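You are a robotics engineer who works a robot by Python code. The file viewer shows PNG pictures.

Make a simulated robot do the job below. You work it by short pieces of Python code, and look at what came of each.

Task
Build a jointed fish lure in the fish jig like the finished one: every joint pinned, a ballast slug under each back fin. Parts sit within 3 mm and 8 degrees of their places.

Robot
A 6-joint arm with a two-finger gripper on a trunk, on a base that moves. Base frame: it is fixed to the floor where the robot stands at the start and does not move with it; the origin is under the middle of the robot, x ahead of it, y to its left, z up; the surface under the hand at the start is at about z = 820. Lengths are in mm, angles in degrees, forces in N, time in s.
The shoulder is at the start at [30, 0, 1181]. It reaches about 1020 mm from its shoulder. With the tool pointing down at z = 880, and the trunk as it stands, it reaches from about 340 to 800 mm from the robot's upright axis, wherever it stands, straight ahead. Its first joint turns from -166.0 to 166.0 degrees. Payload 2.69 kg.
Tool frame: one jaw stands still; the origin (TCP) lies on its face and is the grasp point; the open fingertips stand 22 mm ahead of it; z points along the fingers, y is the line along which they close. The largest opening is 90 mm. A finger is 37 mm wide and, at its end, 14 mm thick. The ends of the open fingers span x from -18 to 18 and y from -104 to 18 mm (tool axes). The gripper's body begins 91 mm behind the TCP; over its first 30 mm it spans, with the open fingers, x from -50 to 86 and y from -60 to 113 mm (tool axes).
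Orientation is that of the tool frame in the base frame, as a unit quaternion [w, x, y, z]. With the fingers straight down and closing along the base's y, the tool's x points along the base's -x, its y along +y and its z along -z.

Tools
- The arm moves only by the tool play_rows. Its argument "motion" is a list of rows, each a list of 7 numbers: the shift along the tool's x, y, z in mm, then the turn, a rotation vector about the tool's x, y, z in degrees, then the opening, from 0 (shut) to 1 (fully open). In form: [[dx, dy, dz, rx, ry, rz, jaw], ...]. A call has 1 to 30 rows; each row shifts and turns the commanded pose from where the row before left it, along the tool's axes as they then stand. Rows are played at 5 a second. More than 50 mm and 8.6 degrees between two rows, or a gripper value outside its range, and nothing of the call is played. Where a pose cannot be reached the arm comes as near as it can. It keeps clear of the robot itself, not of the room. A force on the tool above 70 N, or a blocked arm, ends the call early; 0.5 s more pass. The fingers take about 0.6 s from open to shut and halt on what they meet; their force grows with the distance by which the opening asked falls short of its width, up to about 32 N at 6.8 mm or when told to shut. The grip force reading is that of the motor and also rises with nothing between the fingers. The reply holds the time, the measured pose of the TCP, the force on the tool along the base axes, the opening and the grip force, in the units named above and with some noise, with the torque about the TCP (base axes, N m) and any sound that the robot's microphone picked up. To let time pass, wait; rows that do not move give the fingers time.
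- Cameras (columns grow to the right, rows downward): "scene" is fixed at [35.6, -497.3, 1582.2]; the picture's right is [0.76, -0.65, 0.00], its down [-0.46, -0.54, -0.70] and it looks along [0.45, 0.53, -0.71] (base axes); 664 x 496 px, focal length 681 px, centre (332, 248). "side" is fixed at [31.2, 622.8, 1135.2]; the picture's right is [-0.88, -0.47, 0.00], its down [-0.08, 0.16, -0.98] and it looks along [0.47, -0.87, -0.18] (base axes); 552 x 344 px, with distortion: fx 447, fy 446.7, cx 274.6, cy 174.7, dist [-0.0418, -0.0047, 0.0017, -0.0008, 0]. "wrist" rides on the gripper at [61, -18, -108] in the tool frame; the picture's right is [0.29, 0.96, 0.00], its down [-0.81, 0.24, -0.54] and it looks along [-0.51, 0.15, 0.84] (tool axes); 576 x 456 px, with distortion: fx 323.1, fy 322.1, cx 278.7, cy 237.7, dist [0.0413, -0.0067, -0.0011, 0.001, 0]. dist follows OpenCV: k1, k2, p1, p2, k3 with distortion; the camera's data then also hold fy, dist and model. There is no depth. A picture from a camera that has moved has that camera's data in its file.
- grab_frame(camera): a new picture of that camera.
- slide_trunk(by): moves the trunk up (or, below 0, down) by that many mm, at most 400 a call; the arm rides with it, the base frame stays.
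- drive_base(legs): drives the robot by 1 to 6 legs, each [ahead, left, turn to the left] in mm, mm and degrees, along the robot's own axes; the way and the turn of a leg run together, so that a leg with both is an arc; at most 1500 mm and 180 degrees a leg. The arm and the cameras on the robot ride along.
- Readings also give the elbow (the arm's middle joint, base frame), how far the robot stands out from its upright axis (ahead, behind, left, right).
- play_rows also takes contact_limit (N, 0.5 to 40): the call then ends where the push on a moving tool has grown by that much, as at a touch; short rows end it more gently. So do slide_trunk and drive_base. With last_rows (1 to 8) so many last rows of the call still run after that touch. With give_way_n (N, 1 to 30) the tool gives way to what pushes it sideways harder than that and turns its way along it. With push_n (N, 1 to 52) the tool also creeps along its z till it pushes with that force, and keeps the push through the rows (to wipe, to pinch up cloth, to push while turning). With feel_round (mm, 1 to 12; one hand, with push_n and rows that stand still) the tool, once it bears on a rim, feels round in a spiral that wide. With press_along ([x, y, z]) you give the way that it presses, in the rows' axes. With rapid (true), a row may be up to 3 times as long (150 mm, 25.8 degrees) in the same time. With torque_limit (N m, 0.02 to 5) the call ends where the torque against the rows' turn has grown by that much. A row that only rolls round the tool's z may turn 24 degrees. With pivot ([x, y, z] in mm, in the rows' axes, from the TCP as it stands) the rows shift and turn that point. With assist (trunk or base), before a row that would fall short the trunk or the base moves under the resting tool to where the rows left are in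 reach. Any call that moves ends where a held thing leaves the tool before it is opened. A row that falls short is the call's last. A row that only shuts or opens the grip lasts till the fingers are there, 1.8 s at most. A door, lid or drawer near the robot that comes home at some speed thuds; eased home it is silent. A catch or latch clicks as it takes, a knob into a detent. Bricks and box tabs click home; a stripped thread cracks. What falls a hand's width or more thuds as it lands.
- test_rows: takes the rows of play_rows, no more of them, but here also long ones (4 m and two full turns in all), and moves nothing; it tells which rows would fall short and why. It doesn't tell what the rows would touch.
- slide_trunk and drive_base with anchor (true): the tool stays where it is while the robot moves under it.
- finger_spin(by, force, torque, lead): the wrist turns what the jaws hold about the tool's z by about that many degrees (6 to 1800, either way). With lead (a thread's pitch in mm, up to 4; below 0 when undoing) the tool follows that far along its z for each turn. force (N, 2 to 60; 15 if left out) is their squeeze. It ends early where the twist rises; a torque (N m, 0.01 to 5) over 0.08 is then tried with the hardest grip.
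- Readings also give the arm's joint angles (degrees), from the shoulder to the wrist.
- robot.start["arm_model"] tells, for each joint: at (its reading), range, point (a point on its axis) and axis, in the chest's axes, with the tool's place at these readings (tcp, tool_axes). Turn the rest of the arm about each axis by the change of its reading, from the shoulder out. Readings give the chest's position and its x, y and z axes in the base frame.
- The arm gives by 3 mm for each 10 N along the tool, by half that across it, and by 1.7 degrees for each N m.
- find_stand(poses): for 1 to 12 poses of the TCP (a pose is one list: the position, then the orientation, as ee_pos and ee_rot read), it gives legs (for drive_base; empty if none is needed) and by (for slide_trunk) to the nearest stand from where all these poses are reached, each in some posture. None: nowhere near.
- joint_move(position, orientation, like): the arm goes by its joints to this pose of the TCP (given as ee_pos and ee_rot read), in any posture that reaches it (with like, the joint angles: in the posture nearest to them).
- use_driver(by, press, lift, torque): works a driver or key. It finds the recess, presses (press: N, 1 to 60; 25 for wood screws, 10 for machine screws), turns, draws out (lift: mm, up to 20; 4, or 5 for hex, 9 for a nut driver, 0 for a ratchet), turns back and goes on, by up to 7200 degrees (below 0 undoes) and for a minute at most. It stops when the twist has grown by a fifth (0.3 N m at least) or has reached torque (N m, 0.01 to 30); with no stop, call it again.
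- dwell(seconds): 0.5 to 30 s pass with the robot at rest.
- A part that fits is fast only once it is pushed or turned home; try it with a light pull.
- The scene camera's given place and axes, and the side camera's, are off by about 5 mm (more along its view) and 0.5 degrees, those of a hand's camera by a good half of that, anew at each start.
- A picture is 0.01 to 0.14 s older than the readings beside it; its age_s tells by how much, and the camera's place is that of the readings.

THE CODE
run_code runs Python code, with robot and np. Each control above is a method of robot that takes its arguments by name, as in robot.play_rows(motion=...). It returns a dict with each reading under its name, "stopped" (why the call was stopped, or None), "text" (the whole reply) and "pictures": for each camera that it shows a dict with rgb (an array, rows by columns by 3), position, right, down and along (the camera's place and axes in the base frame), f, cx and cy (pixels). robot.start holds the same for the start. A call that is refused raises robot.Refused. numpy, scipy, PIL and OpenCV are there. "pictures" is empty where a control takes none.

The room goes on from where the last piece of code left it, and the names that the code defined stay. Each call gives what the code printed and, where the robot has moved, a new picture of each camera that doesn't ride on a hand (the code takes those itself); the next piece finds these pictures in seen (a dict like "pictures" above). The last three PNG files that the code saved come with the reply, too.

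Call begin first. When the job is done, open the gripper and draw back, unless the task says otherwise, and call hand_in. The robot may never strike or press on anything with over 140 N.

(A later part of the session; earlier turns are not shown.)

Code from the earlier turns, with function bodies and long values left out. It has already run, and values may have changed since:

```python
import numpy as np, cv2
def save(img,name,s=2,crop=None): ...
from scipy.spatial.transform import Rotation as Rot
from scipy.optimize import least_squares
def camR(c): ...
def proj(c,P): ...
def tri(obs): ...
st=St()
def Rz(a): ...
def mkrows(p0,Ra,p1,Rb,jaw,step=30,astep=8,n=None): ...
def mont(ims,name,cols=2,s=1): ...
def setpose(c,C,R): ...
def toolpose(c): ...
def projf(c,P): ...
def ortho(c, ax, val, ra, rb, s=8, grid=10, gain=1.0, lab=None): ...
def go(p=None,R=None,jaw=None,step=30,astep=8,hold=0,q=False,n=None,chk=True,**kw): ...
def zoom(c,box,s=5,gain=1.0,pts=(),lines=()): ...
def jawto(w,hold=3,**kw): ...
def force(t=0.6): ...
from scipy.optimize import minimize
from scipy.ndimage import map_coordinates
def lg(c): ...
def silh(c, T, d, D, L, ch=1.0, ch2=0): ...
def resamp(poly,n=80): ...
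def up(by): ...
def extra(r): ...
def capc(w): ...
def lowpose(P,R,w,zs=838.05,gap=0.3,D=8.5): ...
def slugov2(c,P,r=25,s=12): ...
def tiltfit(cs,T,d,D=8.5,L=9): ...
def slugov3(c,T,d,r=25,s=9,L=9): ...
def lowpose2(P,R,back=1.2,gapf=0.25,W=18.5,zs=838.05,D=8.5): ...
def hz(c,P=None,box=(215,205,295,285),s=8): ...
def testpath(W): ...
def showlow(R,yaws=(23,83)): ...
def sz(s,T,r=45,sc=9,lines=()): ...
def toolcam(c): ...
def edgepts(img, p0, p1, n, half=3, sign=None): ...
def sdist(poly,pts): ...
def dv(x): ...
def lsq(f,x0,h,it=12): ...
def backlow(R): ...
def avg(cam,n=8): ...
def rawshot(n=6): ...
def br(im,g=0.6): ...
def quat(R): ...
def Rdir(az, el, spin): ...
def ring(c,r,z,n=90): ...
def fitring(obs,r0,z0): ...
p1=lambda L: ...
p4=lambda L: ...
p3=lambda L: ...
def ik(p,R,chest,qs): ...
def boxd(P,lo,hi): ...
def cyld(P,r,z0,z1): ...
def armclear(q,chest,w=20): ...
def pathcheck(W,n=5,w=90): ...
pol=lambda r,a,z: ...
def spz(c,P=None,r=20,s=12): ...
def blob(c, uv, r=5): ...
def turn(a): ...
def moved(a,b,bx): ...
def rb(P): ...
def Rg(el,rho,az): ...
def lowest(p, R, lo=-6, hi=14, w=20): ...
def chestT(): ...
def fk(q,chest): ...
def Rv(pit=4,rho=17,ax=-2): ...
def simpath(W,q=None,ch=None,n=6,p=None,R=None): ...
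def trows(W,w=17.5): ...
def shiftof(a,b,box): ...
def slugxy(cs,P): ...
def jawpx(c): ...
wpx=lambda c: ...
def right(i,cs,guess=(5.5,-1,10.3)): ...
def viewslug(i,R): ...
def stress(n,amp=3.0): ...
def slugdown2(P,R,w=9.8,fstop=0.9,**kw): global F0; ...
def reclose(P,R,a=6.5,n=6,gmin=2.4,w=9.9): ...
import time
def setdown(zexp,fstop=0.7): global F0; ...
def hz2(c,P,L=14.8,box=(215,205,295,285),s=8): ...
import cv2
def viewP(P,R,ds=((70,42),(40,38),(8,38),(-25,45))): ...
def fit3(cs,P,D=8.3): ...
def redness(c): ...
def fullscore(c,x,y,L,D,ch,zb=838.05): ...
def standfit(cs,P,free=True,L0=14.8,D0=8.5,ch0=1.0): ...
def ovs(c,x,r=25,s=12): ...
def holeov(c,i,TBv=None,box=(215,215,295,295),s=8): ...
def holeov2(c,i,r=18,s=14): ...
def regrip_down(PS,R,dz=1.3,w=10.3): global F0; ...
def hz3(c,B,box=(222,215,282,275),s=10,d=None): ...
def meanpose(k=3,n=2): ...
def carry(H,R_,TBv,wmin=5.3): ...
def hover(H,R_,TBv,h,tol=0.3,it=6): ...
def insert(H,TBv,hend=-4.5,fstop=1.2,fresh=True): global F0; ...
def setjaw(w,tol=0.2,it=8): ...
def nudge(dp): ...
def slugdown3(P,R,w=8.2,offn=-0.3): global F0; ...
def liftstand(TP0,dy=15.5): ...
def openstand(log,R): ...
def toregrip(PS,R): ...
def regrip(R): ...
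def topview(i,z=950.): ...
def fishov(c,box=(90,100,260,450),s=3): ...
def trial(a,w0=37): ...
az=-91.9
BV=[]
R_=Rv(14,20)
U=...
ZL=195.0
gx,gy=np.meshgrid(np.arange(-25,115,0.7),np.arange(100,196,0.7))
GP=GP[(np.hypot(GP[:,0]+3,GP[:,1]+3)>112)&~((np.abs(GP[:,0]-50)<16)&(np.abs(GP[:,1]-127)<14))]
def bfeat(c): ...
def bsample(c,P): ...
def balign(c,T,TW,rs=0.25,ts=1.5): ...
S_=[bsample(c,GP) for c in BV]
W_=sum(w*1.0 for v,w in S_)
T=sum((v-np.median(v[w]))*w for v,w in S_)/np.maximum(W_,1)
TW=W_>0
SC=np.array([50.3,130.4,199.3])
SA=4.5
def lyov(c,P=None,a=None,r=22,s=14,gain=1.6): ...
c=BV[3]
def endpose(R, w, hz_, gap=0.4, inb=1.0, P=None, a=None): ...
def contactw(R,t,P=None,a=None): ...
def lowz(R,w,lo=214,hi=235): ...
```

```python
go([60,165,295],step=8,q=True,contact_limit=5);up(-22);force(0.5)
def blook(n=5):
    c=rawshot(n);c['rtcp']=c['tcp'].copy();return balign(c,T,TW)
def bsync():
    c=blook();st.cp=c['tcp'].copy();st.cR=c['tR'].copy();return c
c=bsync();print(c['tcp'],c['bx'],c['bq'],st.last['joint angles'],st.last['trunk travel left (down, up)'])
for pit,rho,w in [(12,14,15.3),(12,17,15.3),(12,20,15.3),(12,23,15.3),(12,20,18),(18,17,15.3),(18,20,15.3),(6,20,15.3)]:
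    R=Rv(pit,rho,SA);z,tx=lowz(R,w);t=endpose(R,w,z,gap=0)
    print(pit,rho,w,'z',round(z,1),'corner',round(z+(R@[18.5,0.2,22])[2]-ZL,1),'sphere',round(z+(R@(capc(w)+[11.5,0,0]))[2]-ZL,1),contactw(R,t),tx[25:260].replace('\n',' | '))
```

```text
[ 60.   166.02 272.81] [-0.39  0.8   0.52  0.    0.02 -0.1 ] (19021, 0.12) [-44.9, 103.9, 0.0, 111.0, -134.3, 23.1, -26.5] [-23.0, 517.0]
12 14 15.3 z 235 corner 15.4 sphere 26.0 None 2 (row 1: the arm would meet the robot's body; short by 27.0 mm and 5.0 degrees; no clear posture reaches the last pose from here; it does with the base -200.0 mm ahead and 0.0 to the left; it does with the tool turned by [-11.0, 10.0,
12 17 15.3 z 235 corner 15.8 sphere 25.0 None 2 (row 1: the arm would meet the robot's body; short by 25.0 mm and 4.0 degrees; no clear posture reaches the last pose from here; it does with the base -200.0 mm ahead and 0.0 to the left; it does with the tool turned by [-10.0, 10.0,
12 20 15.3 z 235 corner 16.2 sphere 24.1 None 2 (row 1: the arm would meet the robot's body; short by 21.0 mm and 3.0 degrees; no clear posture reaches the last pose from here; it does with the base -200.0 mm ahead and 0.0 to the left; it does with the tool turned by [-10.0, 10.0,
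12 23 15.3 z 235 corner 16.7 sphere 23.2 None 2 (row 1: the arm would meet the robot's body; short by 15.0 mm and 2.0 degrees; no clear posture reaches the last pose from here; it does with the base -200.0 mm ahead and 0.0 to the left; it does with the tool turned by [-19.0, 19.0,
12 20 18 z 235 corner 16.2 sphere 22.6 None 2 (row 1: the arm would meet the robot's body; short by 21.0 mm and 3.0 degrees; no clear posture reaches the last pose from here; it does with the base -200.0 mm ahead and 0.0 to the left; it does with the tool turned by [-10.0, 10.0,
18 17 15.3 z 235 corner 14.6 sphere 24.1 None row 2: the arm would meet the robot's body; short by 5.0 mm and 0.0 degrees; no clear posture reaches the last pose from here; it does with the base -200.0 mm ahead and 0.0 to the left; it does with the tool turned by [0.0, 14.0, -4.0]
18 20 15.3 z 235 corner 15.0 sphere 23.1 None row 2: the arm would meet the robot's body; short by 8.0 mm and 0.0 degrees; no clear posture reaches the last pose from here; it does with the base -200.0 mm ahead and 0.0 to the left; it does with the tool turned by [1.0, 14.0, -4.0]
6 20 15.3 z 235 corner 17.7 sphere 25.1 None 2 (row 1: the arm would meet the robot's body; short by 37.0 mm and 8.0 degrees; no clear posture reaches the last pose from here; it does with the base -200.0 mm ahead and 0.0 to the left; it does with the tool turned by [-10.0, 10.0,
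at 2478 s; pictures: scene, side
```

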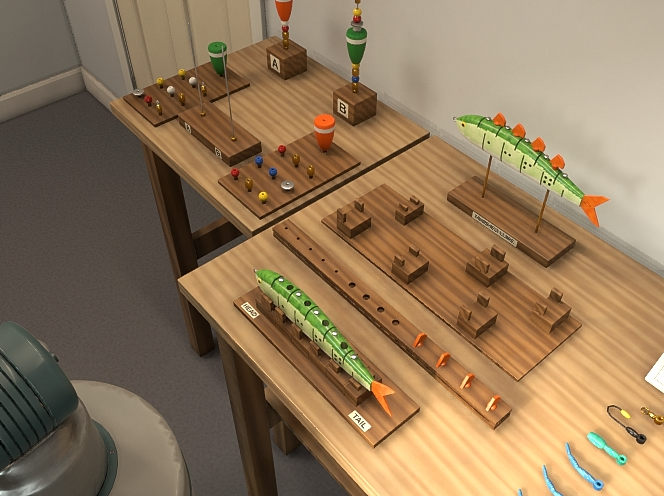

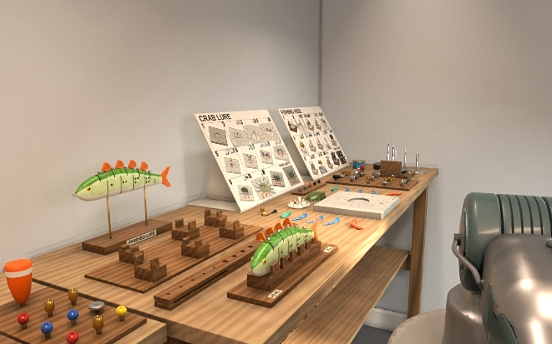

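```python
up(22);go(st.cp+[0,0,-15],step=8,q=True,contact_limit=5);jawto(15.5,q=True);force(0.5)
c=bsync();print(c['tcp'],c['bx'],c['bq'],st.last['joint angles'],st.last['trunk travel left (down, up)'],st.last['gripper_width'])
for pit,rho,w in [(12,14,15.3),(12,17,15.3),(12,20,15.3),(12,23,15.3),(18,14,15.3),(18,17,15.3),(18,20,15.3),(18,23,15.3),(25,17,15.3),(25,20,15.3)]:
    R=Rv(pit,rho,SA);z,tx=lowz(R,w);t=endpose(R,w,z,gap=0)
    print(pit,rho,w,'z',round(z,1),'corner',round(z+(R@[18.5,0.2,22])[2]-ZL,1),'sphere',round(z+(R@(capc(w)+[11.5,0,0]))[2]-ZL,1),contactw(R,t),tx[25:110].replace('\n',' | '))
```

```text
[ 59.93 165.8  280.5 ] [-0.23  1.28  0.31  0.02  0.05 -0.01] (17887, 0.15) [-45.0, 105.2, 0.0, 109.2, -133.2, 22.7, -27.5] [-45.0, 495.0] 15.8
12 14 15.3 z 235 corner 15.4 sphere 26.0 None row 1: the arm would meet the robot's body; short by 4.0 mm and 1.0 degrees; another 
12 17 15.3 z 223.6 corner 4.4 sphere 13.6 None row 2: the arm would meet the robot's body; short by 4.0 mm and 0.0 degrees; no clear
12 20 15.3 z 224.9 corner 6.1 sphere 14.0 None row 2: the arm would meet the robot's body; short by 4.0 mm and 0.0 degrees; no clear
12 23 15.3 z 226.5 corner 8.2 sphere 14.6 None row 2: the arm would meet the robot's body; short by 4.0 mm and 0.0 degrees; no clear
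18 14 15.3 z 225.1 corner 4.3 sphere 15.1 None row 2: the arm would meet the robot's body; short by 4.0 mm and 0.0 degrees; no clear
18 17 15.3 z 224.7 corner 4.3 sphere 13.8 None row 2: the arm would meet the robot's body; short by 4.0 mm and 0.0 degrees; no clear
18 20 15.3 z 226.2 corner 6.3 sphere 14.4 None row 2: the arm would meet the robot's body; short by 4.0 mm and 0.0 degrees; no clear
18 23 15.3 z 227.8 corner 8.3 sphere 15.0 None row 2: the arm would meet the robot's body; short by 4.0 mm and 0.0 degrees; no clear
25 17 15.3 z 226.0 corner 4.5 sphere 14.1 None row 2: the arm would meet the robot's body; short by 4.0 mm and 0.0 degrees; no clear
25 20 15.3 z 227.5 corner 6.5 sphere 14.7 None row 2: the arm would meet the robot's body; short by 4.0 mm and 0.0 degrees; no clear
at 2481 s; pictures: scene, side
```

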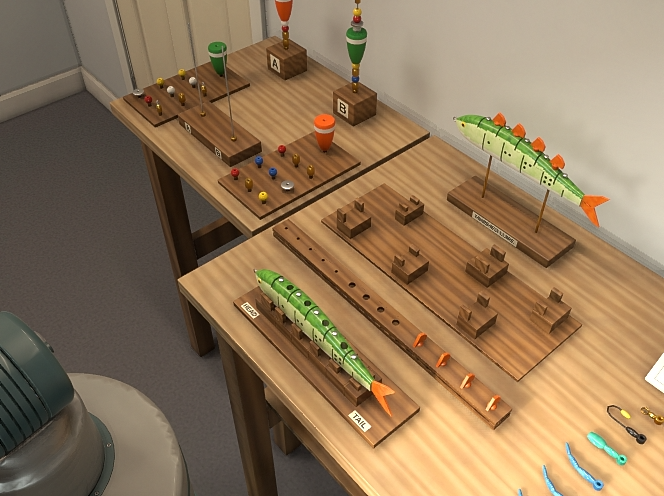

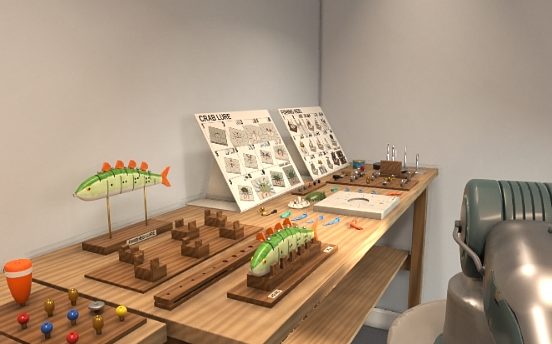

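```python
RE=Rv(15,16.3,SA)
def bservo(p,R,tol=0.5,it=6,step=6):
    p=np.array(p,float)
    for k in range(it):
        go(p,R,step=step,astep=2,hold=3,q=True,contact_limit=4,chk=False);c=blook();e=c['tcp']-p;er=np.degrees(Rot.from_matrix(c['tR']@R.T).as_rotvec())
        if st.last['stopped'] or extra(st.last): st.cp=c['tcp'].copy();break
        if np.abs(er).max()>0.6: st.cR=c['tR'].copy()
        elif np.all(np.abs(e)<tol): st.cp=c['tcp'].copy();break
        st.cp=p+e*(1.0 if np.abs(e).max()>1.5 else 0.7)
    print('bservo',c['tcp'],'e',e,'rot',er,c['bq'],'raw-vis',c['rtcp']-c['tcp'],'it',k);return c
t=endpose(RE,15.5,245,gap=0.6);print(t,trows([(t,RE)]))
c=bservo(t,RE,tol=1.0);print(st.last['joint angles'])
t=endpose(RE,15.5,225,gap=0.8);c2=bservo(t+[0,0,9],RE,tol=0.6)
mont([zoom(x,(150,90,340,280),4,1.6,lines=[np.vstack([silh(x,SC+8*Rz(SA)[:,0],-Rz(SA)[:,0],8.5,16,1.2,1.2)[0]]*2)]) for x in (c,c2)],'b195.png',cols=2)
for d in np.arange(6,16,1.0): print(d,robot.test_rows(motion=mkrows(st.cp,st.cR,st.cp-[0,0,d],st.cR,st.jaw,50,8,None))['text'][:100].replace('\n',' | '))
```

```text
[ 46.91 121.74 245.  ] (1, 'every row is in reach')
bservo [ 46.36 122.62 244.72] e [-0.55  0.89 -0.28] rot [-0.01 -0.14 -0.28] (15698, 0.26) raw-vis [1.34 0.78 0.19] it 1
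[-48.9, 112.1, 0.0, 106.3, -146.6, 24.1, -17.1]
bservo [ 53.39 122.71 234.1 ] e [0.44 0.5  0.1 ] rot [-0.06 -0.21 -0.3 ] (15033, 0.28) raw-vis [1.72 1.79 1.59] it 1
6.0 every row is in reach
7.0 every row is in reach
8.0 every row is in reach
9.0 every row is in reach
10.0 every row is in reach
11.0 every row is in reach
12.0 would fall short: row 1 (row 1: the arm would meet the robot's body; short by 4.0 mm and 0.0 degrees
13.0 would fall short: row 1 (row 1: the arm would meet the robot's body; short by 5.0 mm and 0.0 degrees
14.0 would fall short: row 1 (row 1: the arm would meet the robot's body; short by 6.0 mm and 0.0 degrees
15.0 would fall short: row 1 (row 1: the arm would meet the robot's body; short by 7.0 mm and 0.0 degrees
at 2488 s; pictures: scene, side, b195.png
```

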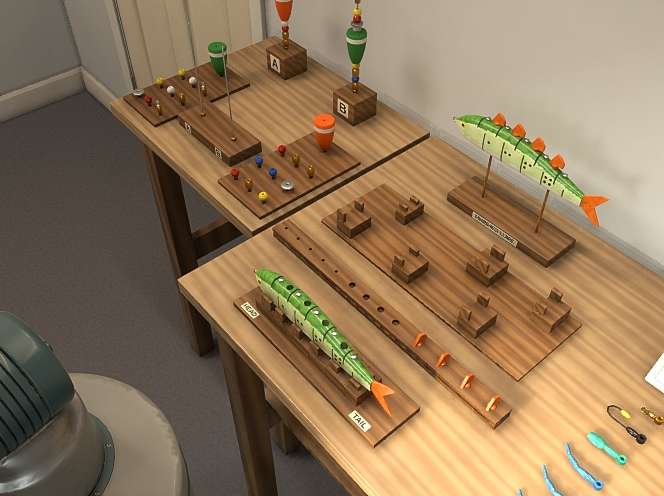

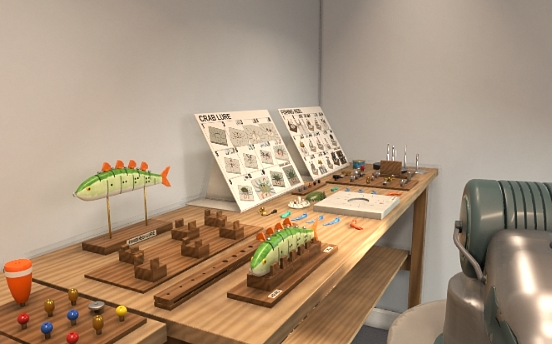

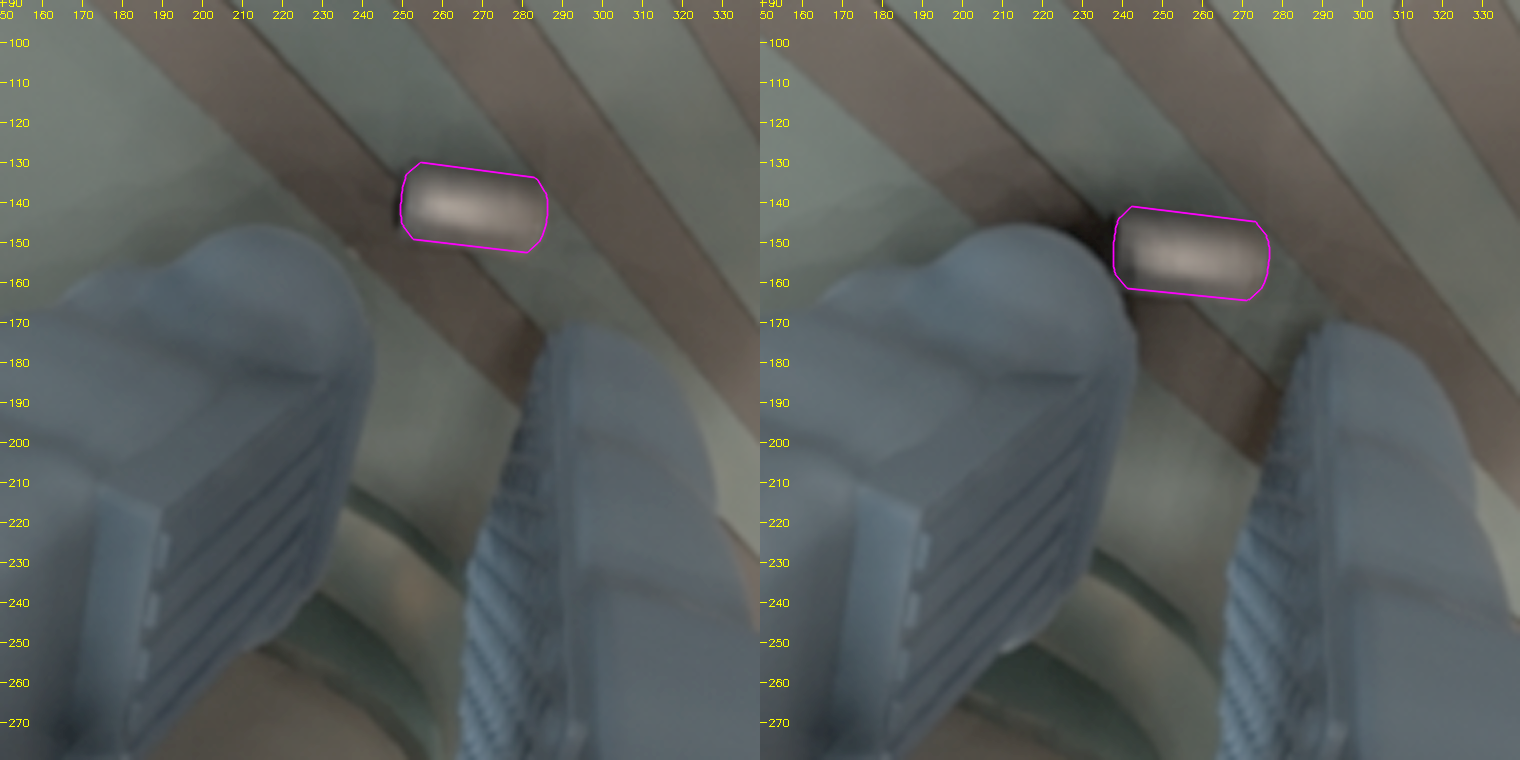

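```python
F0=force(1.0);log=[]
for k in range(8):
    go(st.cp+[0,0,-1.5],hold=3,q=True,contact_limit=2.5,chk=False);c=blook();log.append(c);F=force(0.5)-F0
    print(round(st.cp[2],1),c['tcp'],'corner',round((c['tcp']+c['tR']@[18.5,0.2,22])[2]-ZL,1),'sphere',round((c['tcp']+c['tR']@(capc(15.8)+[11.5,0,0]))[2]-ZL,1),F,c['bq'])
    if st.last['stopped'] or np.linalg.norm(F)>1.3: break
    if len(log)>2 and log[-3]['tcp'][2]-c['tcp'][2]<0.8: break
def sov(x,box=(210,130,320,220),s=7,P=None,a=None):
    P=SC if P is None else P;a=SA if a is None else a
    return zoom(x,box,s,1.6,lines=[np.vstack([silh(x,P+8*Rz(a)[:,0],-Rz(a)[:,0],8.5,16,1.2,1.2)[0]]*2)])
mont([sov(x) for x in (log[-3],log[-1])],'b196.png',cols=2)
```

```text
232.6 [ 53.54 122.83 233.03] corner 13.1 sphere 22.5 [ 0.02  0.6  -0.28] (15028, 0.28)
231.1 [ 52.89 122.41 231.13] corner 11.2 sphere 20.6 [-0.2   0.11 -0.44] (15049, 0.29)
229.6 [ 53.21 122.78 228.91] corner 9.0 sphere 18.4 [0.03 0.07 0.18] (15049, 0.3)
228.1 [ 53.27 123.01 227.87] corner 7.9 sphere 17.3 [ 0.26  0.03 -0.04] (15061, 0.3)
226.6 [ 54.04 122.71 227.07] corner 7.1 sphere 16.5 [-0.12  0.3   0.17] (14979, 0.3)
225.1 [ 54.08 123.01 226.1 ] corner 6.2 sphere 15.6 [0.13 0.03 0.1 ] (15003, 0.3)
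223.6 [ 54.04 123.07 226.17] corner 6.2 sphere 15.6 [ 0.08  0.06 -0.15] (15007, 0.31)
222.1 [ 54.03 123.07 226.18] corner 6.2 sphere 15.6 [-0.4  -0.04 -0.26] (15006, 0.3)
at 2501 s; pictures: scene, side, b196.png
```

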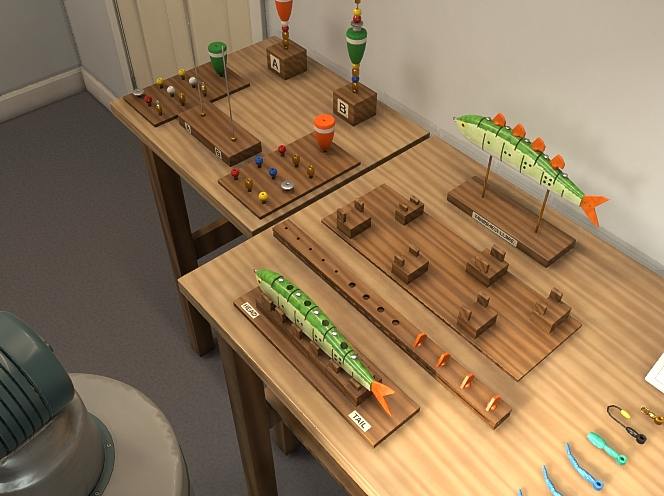

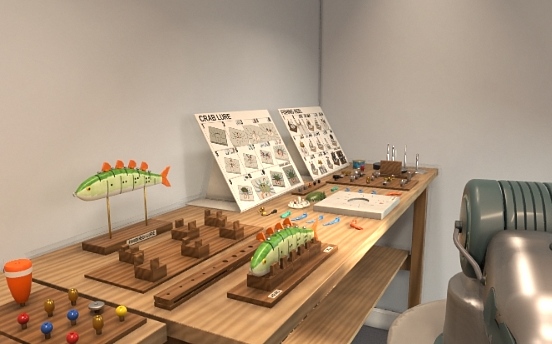

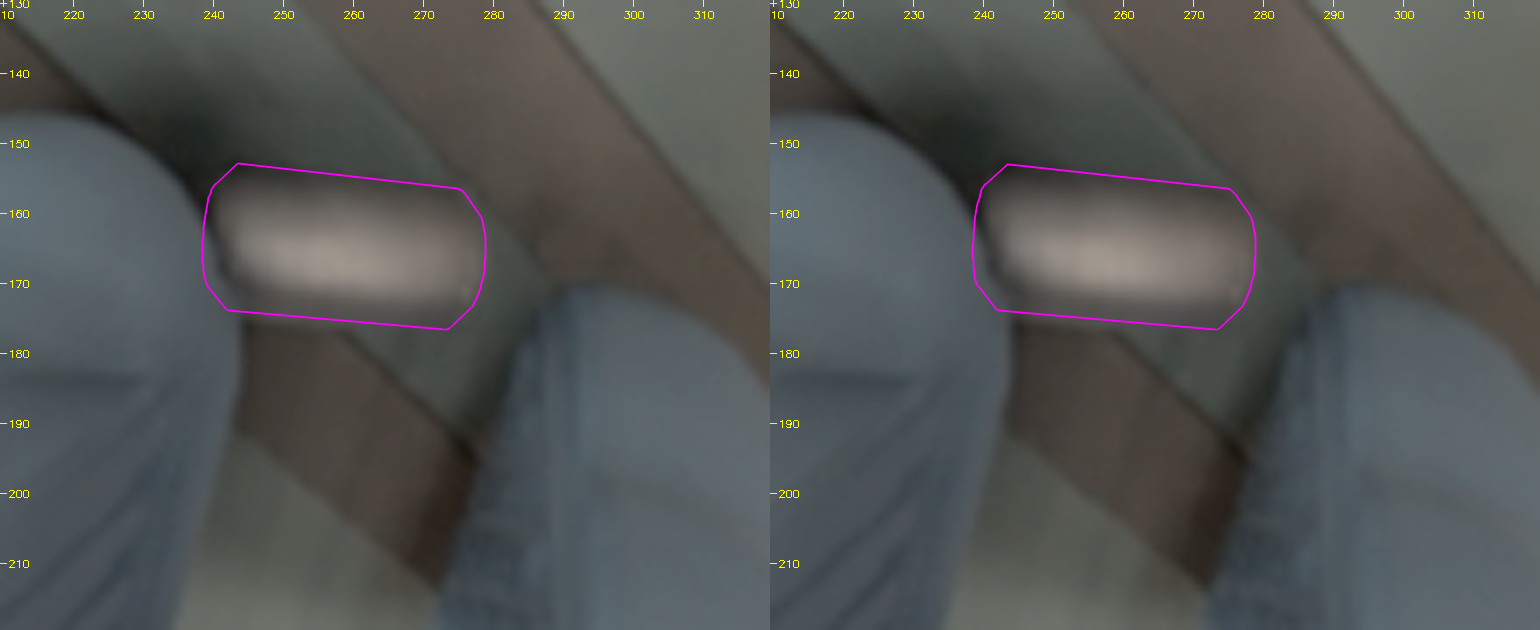

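```python
go(st.cp+[0,0,34],step=8,hold=2,q=True,chk=False);c=bsync();print(c['tcp'],st.last['joint angles'])
import re
def probez(x,y,R,z0=255,z1=170):
    a=np.array([x,y,z0]);b=np.array([x,y,z1])
    rows=mkrows(st.cp,st.cR,a,R,st.jaw,300,45,None);n=len(rows);rows+=mkrows(a,R,b,R,st.jaw,300,45,None)
    tx=robot.test_rows(motion=rows)['text']
    if 'every row' in tx: return z1,'free'
    m=re.search(r'\(row (\d+): ([^;]*); short by ([\d.]+) mm and ([\d.]+)',tx)
    if not m: return None,tx[:120]
    return (z1+float(m.group(3)) if int(m.group(1))>n else None),m.group(2)[:32]+' row'+m.group(1)+' '+m.group(4)
R=Rv(15,0,0);low=-(R@[18.5,0.2,22])[2];print(low,R@[18.5,0.2,22])
for y in (140,170,190,200,210,220,230,240,250,260,270,280,300):
    z,tx=probez(50,y,R,z1=185);print(y,None if z is None else round(z-low-ZL,1),tx)
```

```text
[ 53.26 122.57 261.13] [-46.6, 110.3, 0.0, 109.4, -147.4, 26.0, -18.2]
26.038520512756133 [  0.2   12.18 -26.04]
140 None joint 4 at its end (1 is at the  row1 5.0
170 None joint 4 at its end (1 is at the  row1 4.0
190 None joint 4 at its end (1 is at the  row1 3.0
200 None joint 4 at its end (1 is at the  row1 3.0
210 None joint 4 at its end (1 is at the  row1 2.0
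220 8.0 the arm would meet the robot's b row2 1.0
230 8.0 the arm would meet the robot's b row2 0.0
240 8.0 the arm would meet the robot's b row2 0.0
250 8.0 the arm would meet the robot's b row2 0.0
260 6.0 the arm would meet the robot's b row2 0.0
270 3.0 the arm would meet the robot's b row2 0.0
280 2.0 the arm would meet the robot's b row2 0.0
300 None the arm can't take that pose fro row1 1.0
at 2502 s; pictures: scene, side
```

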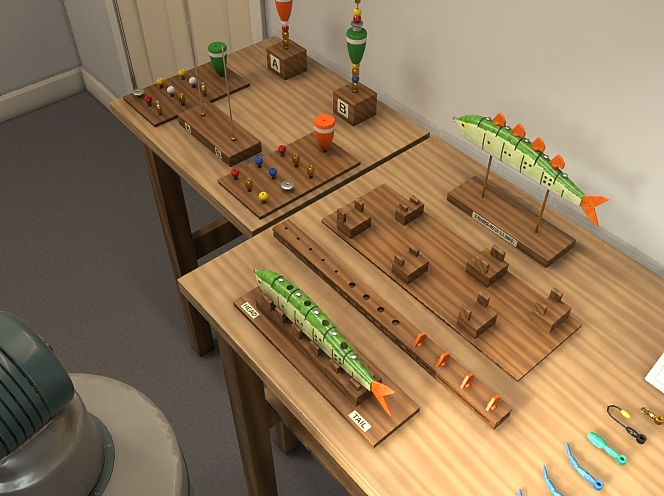

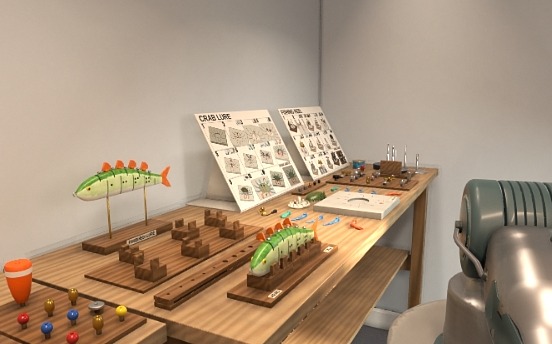

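```python
def Rp(psi,al=20): return Rdir(psi+180,90-al,90)
PRE=[((60,170,285),Rv(14,20)),((65,250,340),Rv(18,25)),((55,280,380),Rv(40,25)),((45,300,400),Rdir(az,45,-150)),((45,300,400),Rdir(az,45,-30)),((45,300,400),Rdir(az,45,90))]
def tpath(W):
    p,R=st.cp,st.cR;rows=[];ns=[]
    for q,Q in W:
        q=np.array(q,float);rows+=mkrows(p,R,q,Q,st.jaw,300,70,None);p,R=q,Q;ns.append(len(rows))
    return ns,robot.test_rows(motion=rows)['text'].replace('\n',' | ')[:200]
for al in (10,20,30):
    R=Rp(85,al);print(al,R.round(2).tolist())
    for r_,z in ((300,215),(300,205),(300,195)):
        print('  ',r_,z,tpath(PRE+[(pol(300,85,280),R),(pol(r_,85,z),R)]))
    print('   wall',tpath(PRE+[(pol(300,85,280),R),(pol(300,85,210),R),(pol(260,85,210),R)]))
simpath(PRE+[(pol(300,85,280),Rp(85)),(pol(285,85,208),Rp(85))])
```

```text
10 [[-1.0, 0.09, -0.02], [0.09, 0.98, -0.17], [0.0, -0.17, -0.98]]
   300 215 ([1, 2, 3, 4, 6, 8, 9, 10], 'every row is in reach')
   300 205 ([1, 2, 3, 4, 6, 8, 9, 10], "would fall short: row 10 (row 10: the arm would meet the robot's body; short by 6.0 mm and 0.0 degrees; no clear posture reaches the last pose from here; it does with the base -71.0 mm ahead and 71.0 ")
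   300 195 ([1, 2, 3, 4, 6, 8, 9, 10], "would fall short: row 10 (row 10: the arm would meet the robot's body; short by 16.0 mm and 0.0 degrees; no clear posture reaches the last pose from here; it does with the base -71.0 mm ahead and 71.0")
   wall ([1, 2, 3, 4, 6, 8, 9, 10, 11], "would fall short: row 11 (row 11: the arm would meet the robot's body; short by 38.0 mm and 0.0 degrees; no clear posture reaches the last pose from here; it does with the base -71.0 mm ahead and 71.0")
20 [[-1.0, 0.08, -0.03], [0.09, 0.94, -0.34], [0.0, -0.34, -0.94]]
   300 215 ([1, 2, 3, 4, 6, 8, 9, 10], 'every row is in reach')
   300 205 ([1, 2, 3, 4, 6, 8, 9, 10], 'every row is in reach')
   300 195 ([1, 2, 3, 4, 6, 8, 9, 10], "would fall short: row 10 (row 10: the arm would meet the robot's body; short by 12.0 mm and 0.0 degrees; no clear posture reaches the last pose from here; it does with the base -71.0 mm ahead and 71.0")
   wall ([1, 2, 3, 4, 6, 8, 9, 10, 11], "would fall short: row 11 (row 11: the arm would meet the robot's body; short by 23.0 mm and 0.0 degrees; no clear posture reaches the last pose from here; it does with the base -71.0 mm ahead and 71.0")
30 [[-1.0, 0.08, -0.04], [0.09, 0.86, -0.5], [0.0, -0.5, -0.87]]
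   300 215 ([1, 2, 3, 4, 6, 8, 9, 10], 'every row is in reach')
   300 205 ([1, 2, 3, 4, 6, 8, 9, 10], 'every row is in reach')
   300 195 ([1, 2, 3, 4, 6, 8, 9, 10], "would fall short: row 10 (row 10: the arm would meet the robot's body; short by 8.0 mm and 0.0 degrees; no clear posture reaches the last pose from here; it does with the base -71.0 mm ahead and 71.0 ")
   wall ([1, 2, 3, 4, 6, 8, 9, 10, 11], "would fall short: row 11 (row 11: the arm would meet the robot's body; short by 26.0 mm and 0.0 degrees; no clear posture reaches the last pose from here; it does with the base -71.0 mm ahead and 71.0")
   [ 60. 170. 285.] [ -44.  104.    0.  109. -133.   22.  -29.] e 0.0 min q5 22 dq 3 {'fore-drum': -2, 'wrist-drum': 5, 'hand-col': 24}
   [ 65. 250. 340.] [-43.  94.   0. 107. -82.  20. -79.] e 0.0 min q5 19 dq 9 {'wrist-drum': 25}
   [ 55. 280. 380.] [ -40.   92.    0.   93.  -22.   42. -142.] e 0.0 min q5 21 dq 18 {}
   [ 45. 300. 400.] [ -31.   89.    0.   91.   -2.   45. -150.] e 0.0 min q5 42 dq 3 {}
   [ 45. 300. 400.] [-31.  89.   0.  91.  -2.  45. -30.] e 0.0 min q5 45 dq 20 {}
   [ 45. 300. 400.] [-31.  89.   0.  91.  -2.  45.  90.] e 0.0 min q5 45 dq 20 {}
   [ 26. 299. 280.] [-32.  98.   0.  94.   7.   8.  86.] e 0.0 min q5 8 dq 6 {}
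   [ 25. 284. 208.] [-32. 109.   0.  82.   6.   9.  86.] e 0.0 min q5 8 dq 2 {}
at 2502 s; pictures: scene, side
```

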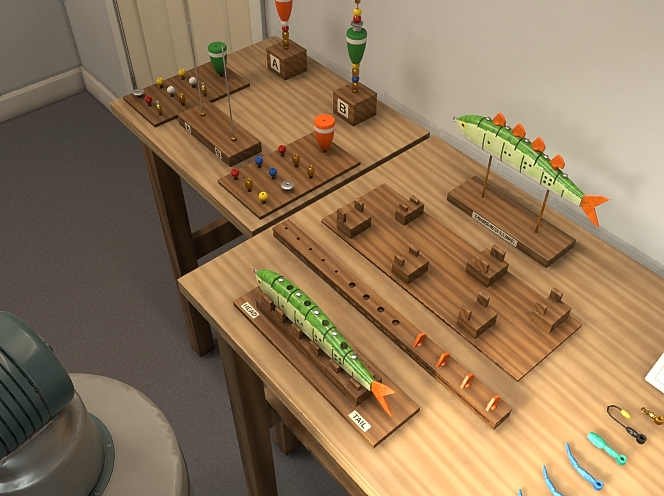

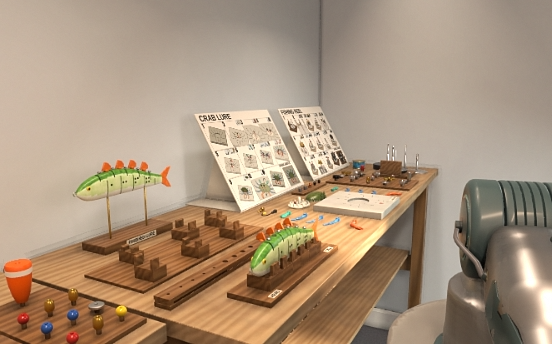

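```python
RQ=Rv(15,8,4.5);CO=np.array([18.5,0.6,22.])
def grey(c):
    if 'gr' not in c: c['gr']=cv2.GaussianBlur(np.log(c['rgb'].astype(np.float32)+12),(0,0),0.6)
    return c['gr']
def lyscore(c,x,y,a,z=199.3):
    u=Rz(a)[:,0];poly,_=silh(c,np.array([x,y,z])+8*u,-u,8.5,16,1.2,1.2);p,nr=resamp(poly);G=grey(c)
    g=lambda q:np.stack([map_coordinates(G[...,k],[q[:,1],q[:,0]],order=1,mode='nearest') for k in range(3)],1)
    d=g(p+nr*0.9)-g(p-nr*0.9);e=np.abs(d.mean(1))+3*np.abs(d[:,0]-d[:,1]);m=map_coordinates(bfeat(c)[1],[p[:,1],p[:,0]],order=1,mode='nearest')
    return np.mean(np.minimum(e,0.22)*(0.3+0.7*m))
def lyfit(c,P,a,span=4,aspan=20):
    best=[]
    for dx in np.arange(-span,span+.1,1.0):
        for dy in np.arange(-span,span+.1,1.0):
            for da in np.arange(-aspan,aspan+.1,10): best.append((lyscore(c,P[0]+dx,P[1]+dy,a+da),P[0]+dx,P[1]+dy,a+da))
    best.sort(reverse=True);res=[]
    for b in best[:3]:
        x0=np.array(b[1:]);o=minimize(lambda x:-lyscore(c,*x),x0,method='Nelder-Mead',options=dict(xatol=.02,fatol=1e-5,initial_simplex=np.vstack([x0,x0+np.diag([.5,.5,4])])));res.append((-o.fun,*o.x))
    s,x,y,a=max(res);return np.array([x,y,199.3]),a,s
def cornerto(xy,h,R,step=3,tol=0.4,it=3):
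    p=np.array([xy[0],xy[1],ZL+h])-R@CO
    for k in range(it):
        go(p,R,step=step,astep=2,hold=2,q=True,contact_limit=3,chk=False);c=blook();e=c['tcp']+c['tR']@CO-(p+R@CO);st.cp=p+e
        if st.last['stopped'] or np.abs(e).max()<tol: break
    print('corner',c['tcp']+c['tR']@CO-[0,0,ZL],c['bq'],st.last['joint angles'][4:],st.last['stopped']);return c
def lov(c,P,a,r=45,s=6):
    uv=proj(c,P)[0];return sov(c,tuple(np.r_[uv-r,uv+r].astype(int)),s,P,a)
t0=time.time();print(lyfit(log[-1],SC,SA,2,10),lyfit(BV[3],SC,SA,2,10),time.time()-t0)
xy=SC[:2]+[-3,-8];print(trows([(np.r_[xy,ZL+20]-RQ@CO,RQ),(np.r_[xy,ZL+7]-RQ@CO,RQ)]))
```

```text
(array([ 51.  , 130.45, 199.3 ]), np.float64(12.59060565574655), np.float64(0.1664588749408722)) (array([ 50.51, 130.03, 199.3 ]), np.float64(4.903310568274549), np.float64(0.2135295420885086)) 0.7878379821777344
(2, 'every row is in reach')
at 2502 s; pictures: scene, side
```

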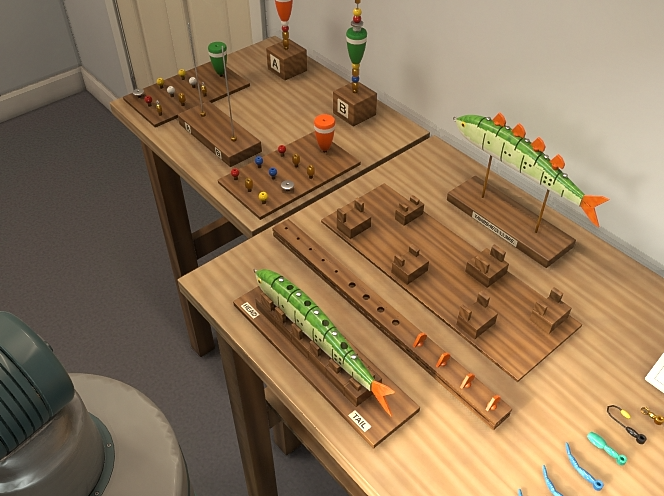

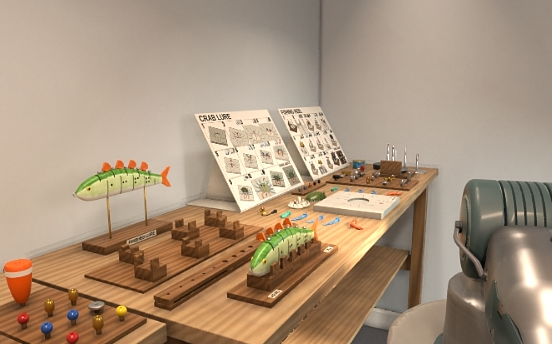

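```python
cornerto(xy,20,RQ,step=6,tol=1);c0=cornerto(xy,6.7,RQ,step=2,it=4);F0=force(1.0)
def push(d,n=None,R=None):
    d=np.array([d[0],d[1],d[2] if len(d)>2 else 0.]);go(st.cp+d,R,n=n or max(2,int(np.linalg.norm(d)/0.8)),hold=3,q=True,contact_limit=3,chk=False)
    c=blook();st.cp=c['tcp'].copy();print('corner',c['tcp']+c['tR']@CO-[0,0,ZL],st.last['stopped'],st.last['mean force'] if 'mean force' in st.last else '',c['bq']);return c
c1=push([-0.6,7.5]);P1,a1,s1=lyfit(c1,SC+[0,3,0],SA);force(2.0);c2=blook();P2,a2,s2=lyfit(c2,P1,a1,2,10);print(P1,a1,s1,P2,a2,s2)
mont([lov(c0,SC,SA),lov(c1,P1,a1),lov(c2,P2,a2)],'b199.png',cols=3)
```

```text
corner [ 47.82 121.56  19.28] (14659, 0.26) [-162.2, 27.2, -15.3] None
corner [ 47.4  122.5    6.11] (14981, 0.29) [-161.5, 26.2, -16.0] None
corner [ 47.04 129.5    6.71] None [-0.17, 0.29, -0.05] (15985, 0.31)
[ 50.32 129.5  199.3 ] 5.531800323903324 0.16657307744026184 [ 50.04 130.53 199.3 ] 10.837408708006505 0.16707347333431244
at 2514 s; pictures: scene, side, b199.png
```

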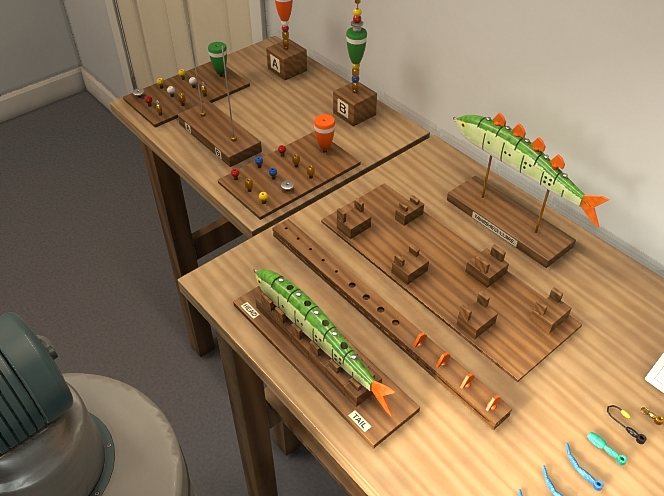

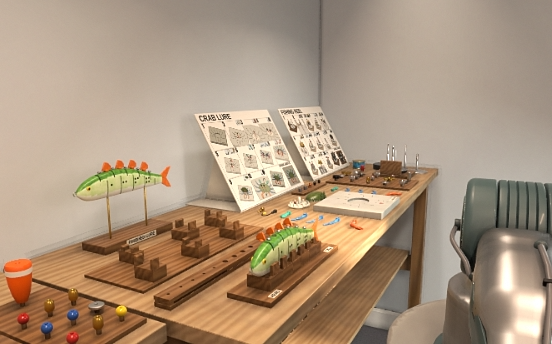

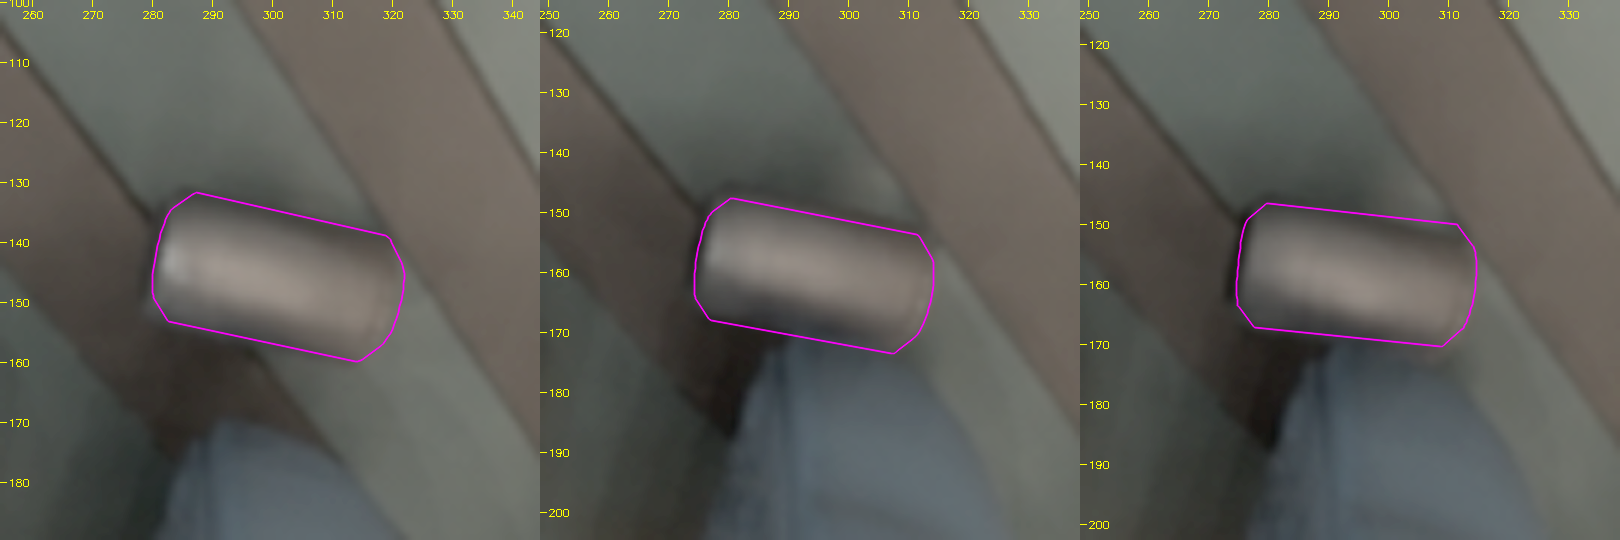

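```python
print(proj(c2,c2['tcp']+c2['tR']@CO))
ims=[];P,a=SC.copy(),SA
for k in range(3):
    c=push([-0.25,3.0,-0.15]);P,a,s=lyfit(c,P+[0,1.5,0],a,3,10);print(P,a,s);ims.append(lov(c,P,a))
    if st.last['stopped']: break
force(2.0);c=blook();P,a,s=lyfit(c,P,a,3,10);print(P,a,s);ims.append(lov(c,P,a))
mont(ims,'b200.png',cols=2)
```

```text
[[287.37 162.14]]
corner [ 47.82 132.74   6.31] None [0.48, 0.09, 0.4] (16218, 0.32)
[ 50.28 131.37 199.3 ] 12.20858801326346 0.16222712397575378
corner [ 47.36 134.99   5.77] None [0.44, -0.01, -0.13] (16469, 0.33)
[ 50.2  133.91 199.3 ] 7.491916838000845 0.15349766612052917
corner [ 46.56 136.18   6.08] None [-0.12, -0.15, 0.18] (16645, 0.33)
[ 49.83 134.27 199.3 ] -0.8397773002991173 0.14804384112358093
[ 49.61 135.09 199.3 ] 7.752019731045154 0.15218019485473633
at 2520 s; pictures: scene, side, b200.png
```

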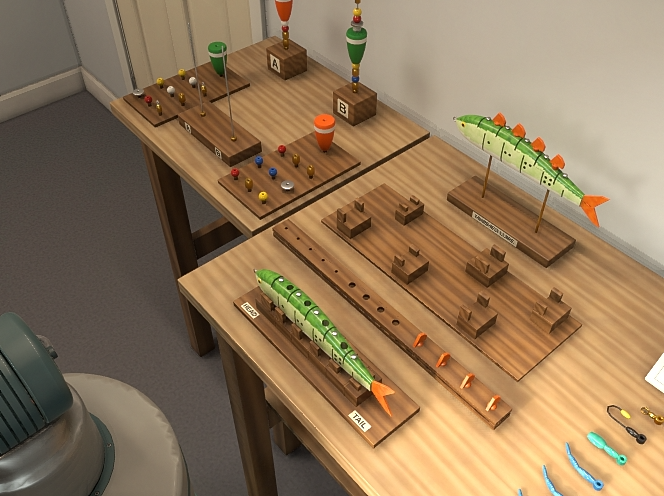

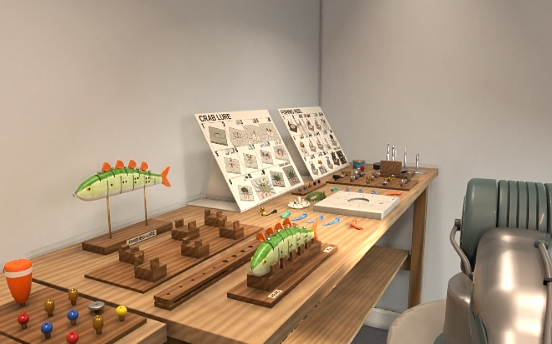

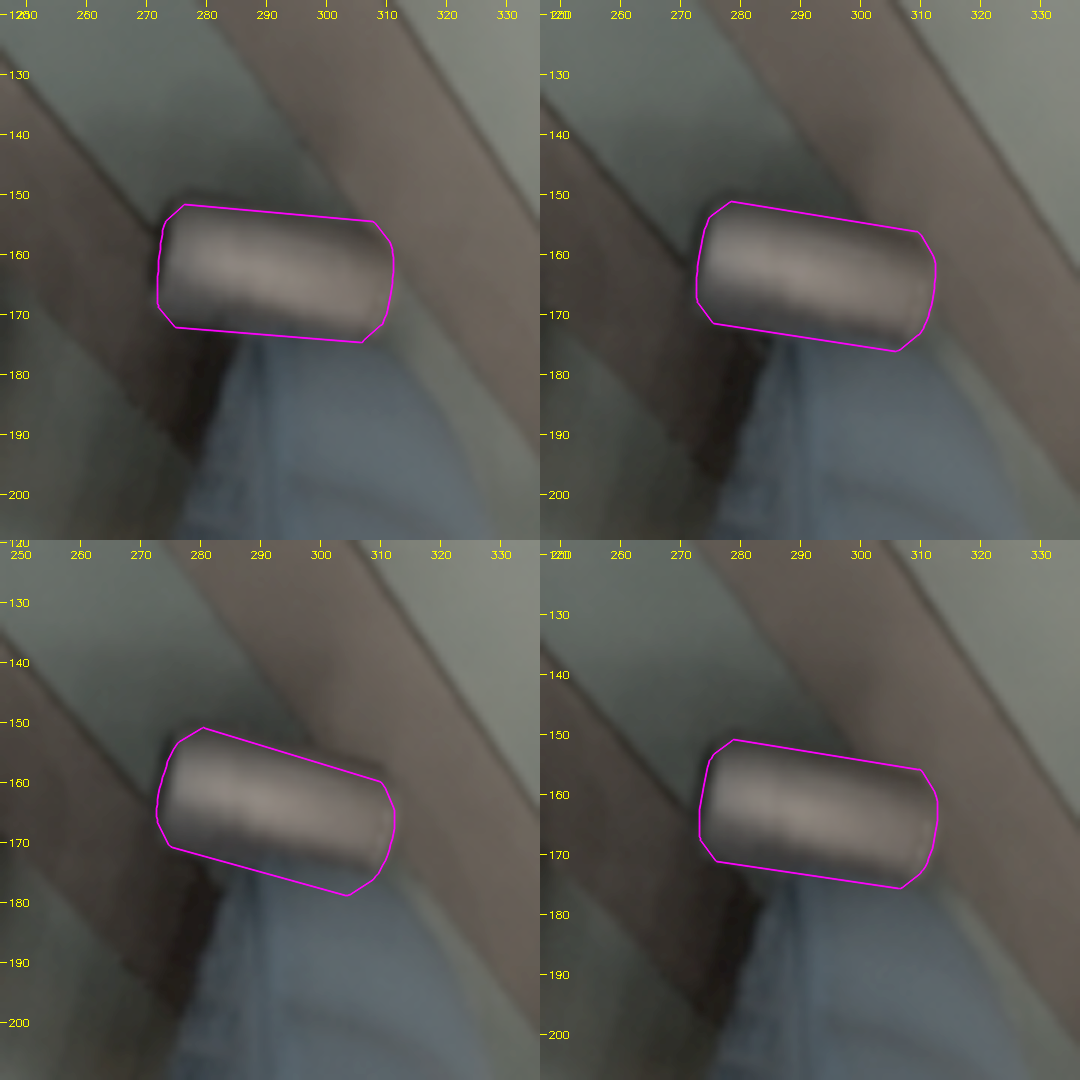

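```python
SC=np.array([49.8,134.9,199.3]);SA=6.0
go(st.cp+[0,-2,0],n=3,q=True);go(st.cp+[0,0,6],n=3,q=True)
res=[]
for off in (3.5,):
    c=cornerto(SC[:2]+[-2.5,off],11,RQ,step=2,tol=0.35,it=4);F0=force(1.5)
    for k in range(14):
        go(st.cp+[0,0,-0.45],hold=2,q=True,contact_limit=2.5,chk=False);F=force(0.6)-F0;c=blook();q=c['tcp']+c['tR']@CO-[0,0,ZL];print(q,F)
        if F[2]>0.9 or st.last['stopped']: break
P,a,s=lyfit(c,SC,SA,2,10);print(P,a);save(lov(c,P,a),'b201.png',1)
```

```text
corner [ 47.32 138.09  11.33] (16654, 0.33) [-160.3, 24.6, -17.4] None
[ 47.24 138.56  10.48] [ 0.08  0.21 -0.05]
[ 47.27 138.54  10.45] [-0.49 -0.21 -0.14]
[ 47.23 138.58  10.53] [-0.18 -0.05 -0.55]
[ 47.27 138.57  10.49] [-0.24 -0.21 -0.23]
[ 48.03 138.25   9.63] [-0.16 -0.27 -0.41]
[ 47.37 137.79   9.9 ] [-0.02  0.35  0.12]
 t 2536.3 p [ 44.2 126.8 231.6] err [0.13 1.18 2.72] rerr [0.07 0.04 0.32] F [-0.2, -0.2, 1.0] w 15.8 g 0.1 stop stopped in row 3: the force on the tool changed by as much as was asked; the commanded pose now lies on the row's line, as far along as the tool got 
   >> ["stopped in row 3: the force on the tool changed by as much as was asked; the commanded pose now lies on the row's line, as far along as the tool got"]
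[ 47.34 138.38   9.39] [-0.28 -0.23  0.88]
[ 47.33 138.39   9.4 ] [-0.3  -0.33  0.55]
[ 47.02 138.27   8.68] [-0.95 -0.97  1.49]
[ 49.69 134.9  199.3 ] -0.19212311309431473
at 2540 s; pictures: scene, side, b201.png
```

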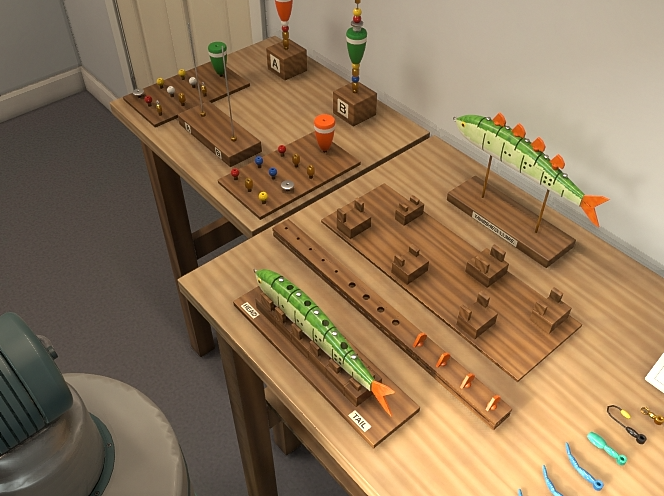

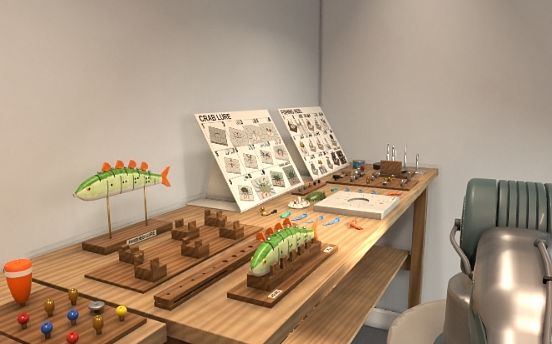

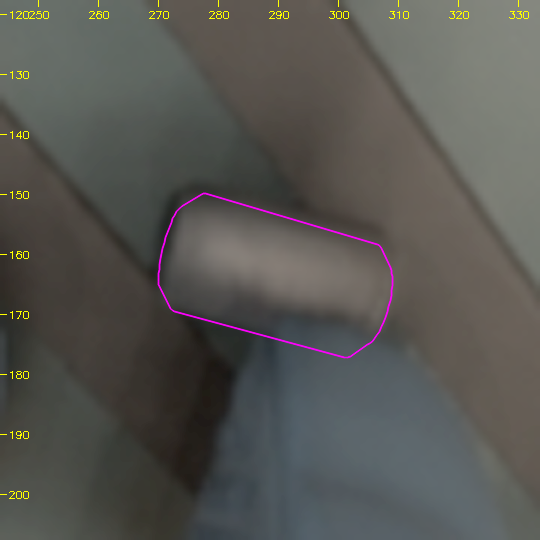

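```python
go(st.cp+[0,0,3],n=2,q=True);st.cp=blook()['tcp'].copy()
cornerto(SC[:2]+[-2.5,-4],11,RQ,step=3,tol=1);c=cornerto(SC[:2]+[-2.5,-3],6.4,RQ,step=2,it=3)
GPall=GP.copy()
def lyfit2(c,P,a,span=3,aspan=10): return lyfit(c,P,a,span,aspan)
ims=[];P,a=SC.copy(),SA
for k in range(5):
    q=c['tcp']+c['tR']@CO;d=np.array([-1.0,10.0,np.clip(ZL+6.2-q[2],-0.7,0.7)])
    c=push(d);q=c['tcp']+c['tR']@CO;P,a,s=lyfit(c,np.r_[q[:2]+[3,-1.3],199.3],a,3,10);print('   slug',P,round(a,1),'rel',(P-q)[:2],st.last['joint angles'][4:]);ims.append(lov(c,P,a))
    if st.last['stopped'] or abs((P-q)[0]-3)>2.5: break
mont(ims,'b202.png',cols=3)
```

```text
corner [ 47.5  131.72  11.72] (16125, 0.31) [-160.9, 25.5, -16.8] None
corner [ 48.68 131.97   6.48] (16047, 0.31) [-160.5, 25.2, -17.6] None
corner [ 47.33 141.15   6.65] None [-0.19, -0.06, -0.07] (16768, 0.34)
   slug [ 49.96 139.21 199.3 ] -1.4 rel [ 2.62 -1.94] [-159.8, 24.0, -18.1]
corner [ 46.43 151.71   7.01] None [-0.04, 0.1, -0.32] (16510, 0.35)
   slug [ 49.65 150.32 199.3 ] 10.2 rel [ 3.22 -1.39] [-158.7, 22.7, -19.1]
corner [ 45.44 160.95   6.95] None [0.08, -0.37, -0.01] (15425, 0.35)
   slug [ 48.45 160.44 199.3 ] 10.1 rel [ 3.01 -0.51] [-157.7, 21.6, -20.0]
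corner [ 45.26 171.54   6.26] None [0.04, -0.04, 0.29] (13359, 0.37)
   slug [ 47.97 170.66 199.3 ] 7.9 rel [ 2.7  -0.87] [-156.2, 20.2, -21.7]
corner [ 45.08 181.56   5.13] None [-0.04, -0.2, 0.03] (10783, 0.46)
   slug [ 47.16 181.01 199.3 ] 10.0 rel [ 2.08 -0.56] [-154.6, 19.0, -23.4]
at 2561 s; pictures: scene, side, b202.png
```

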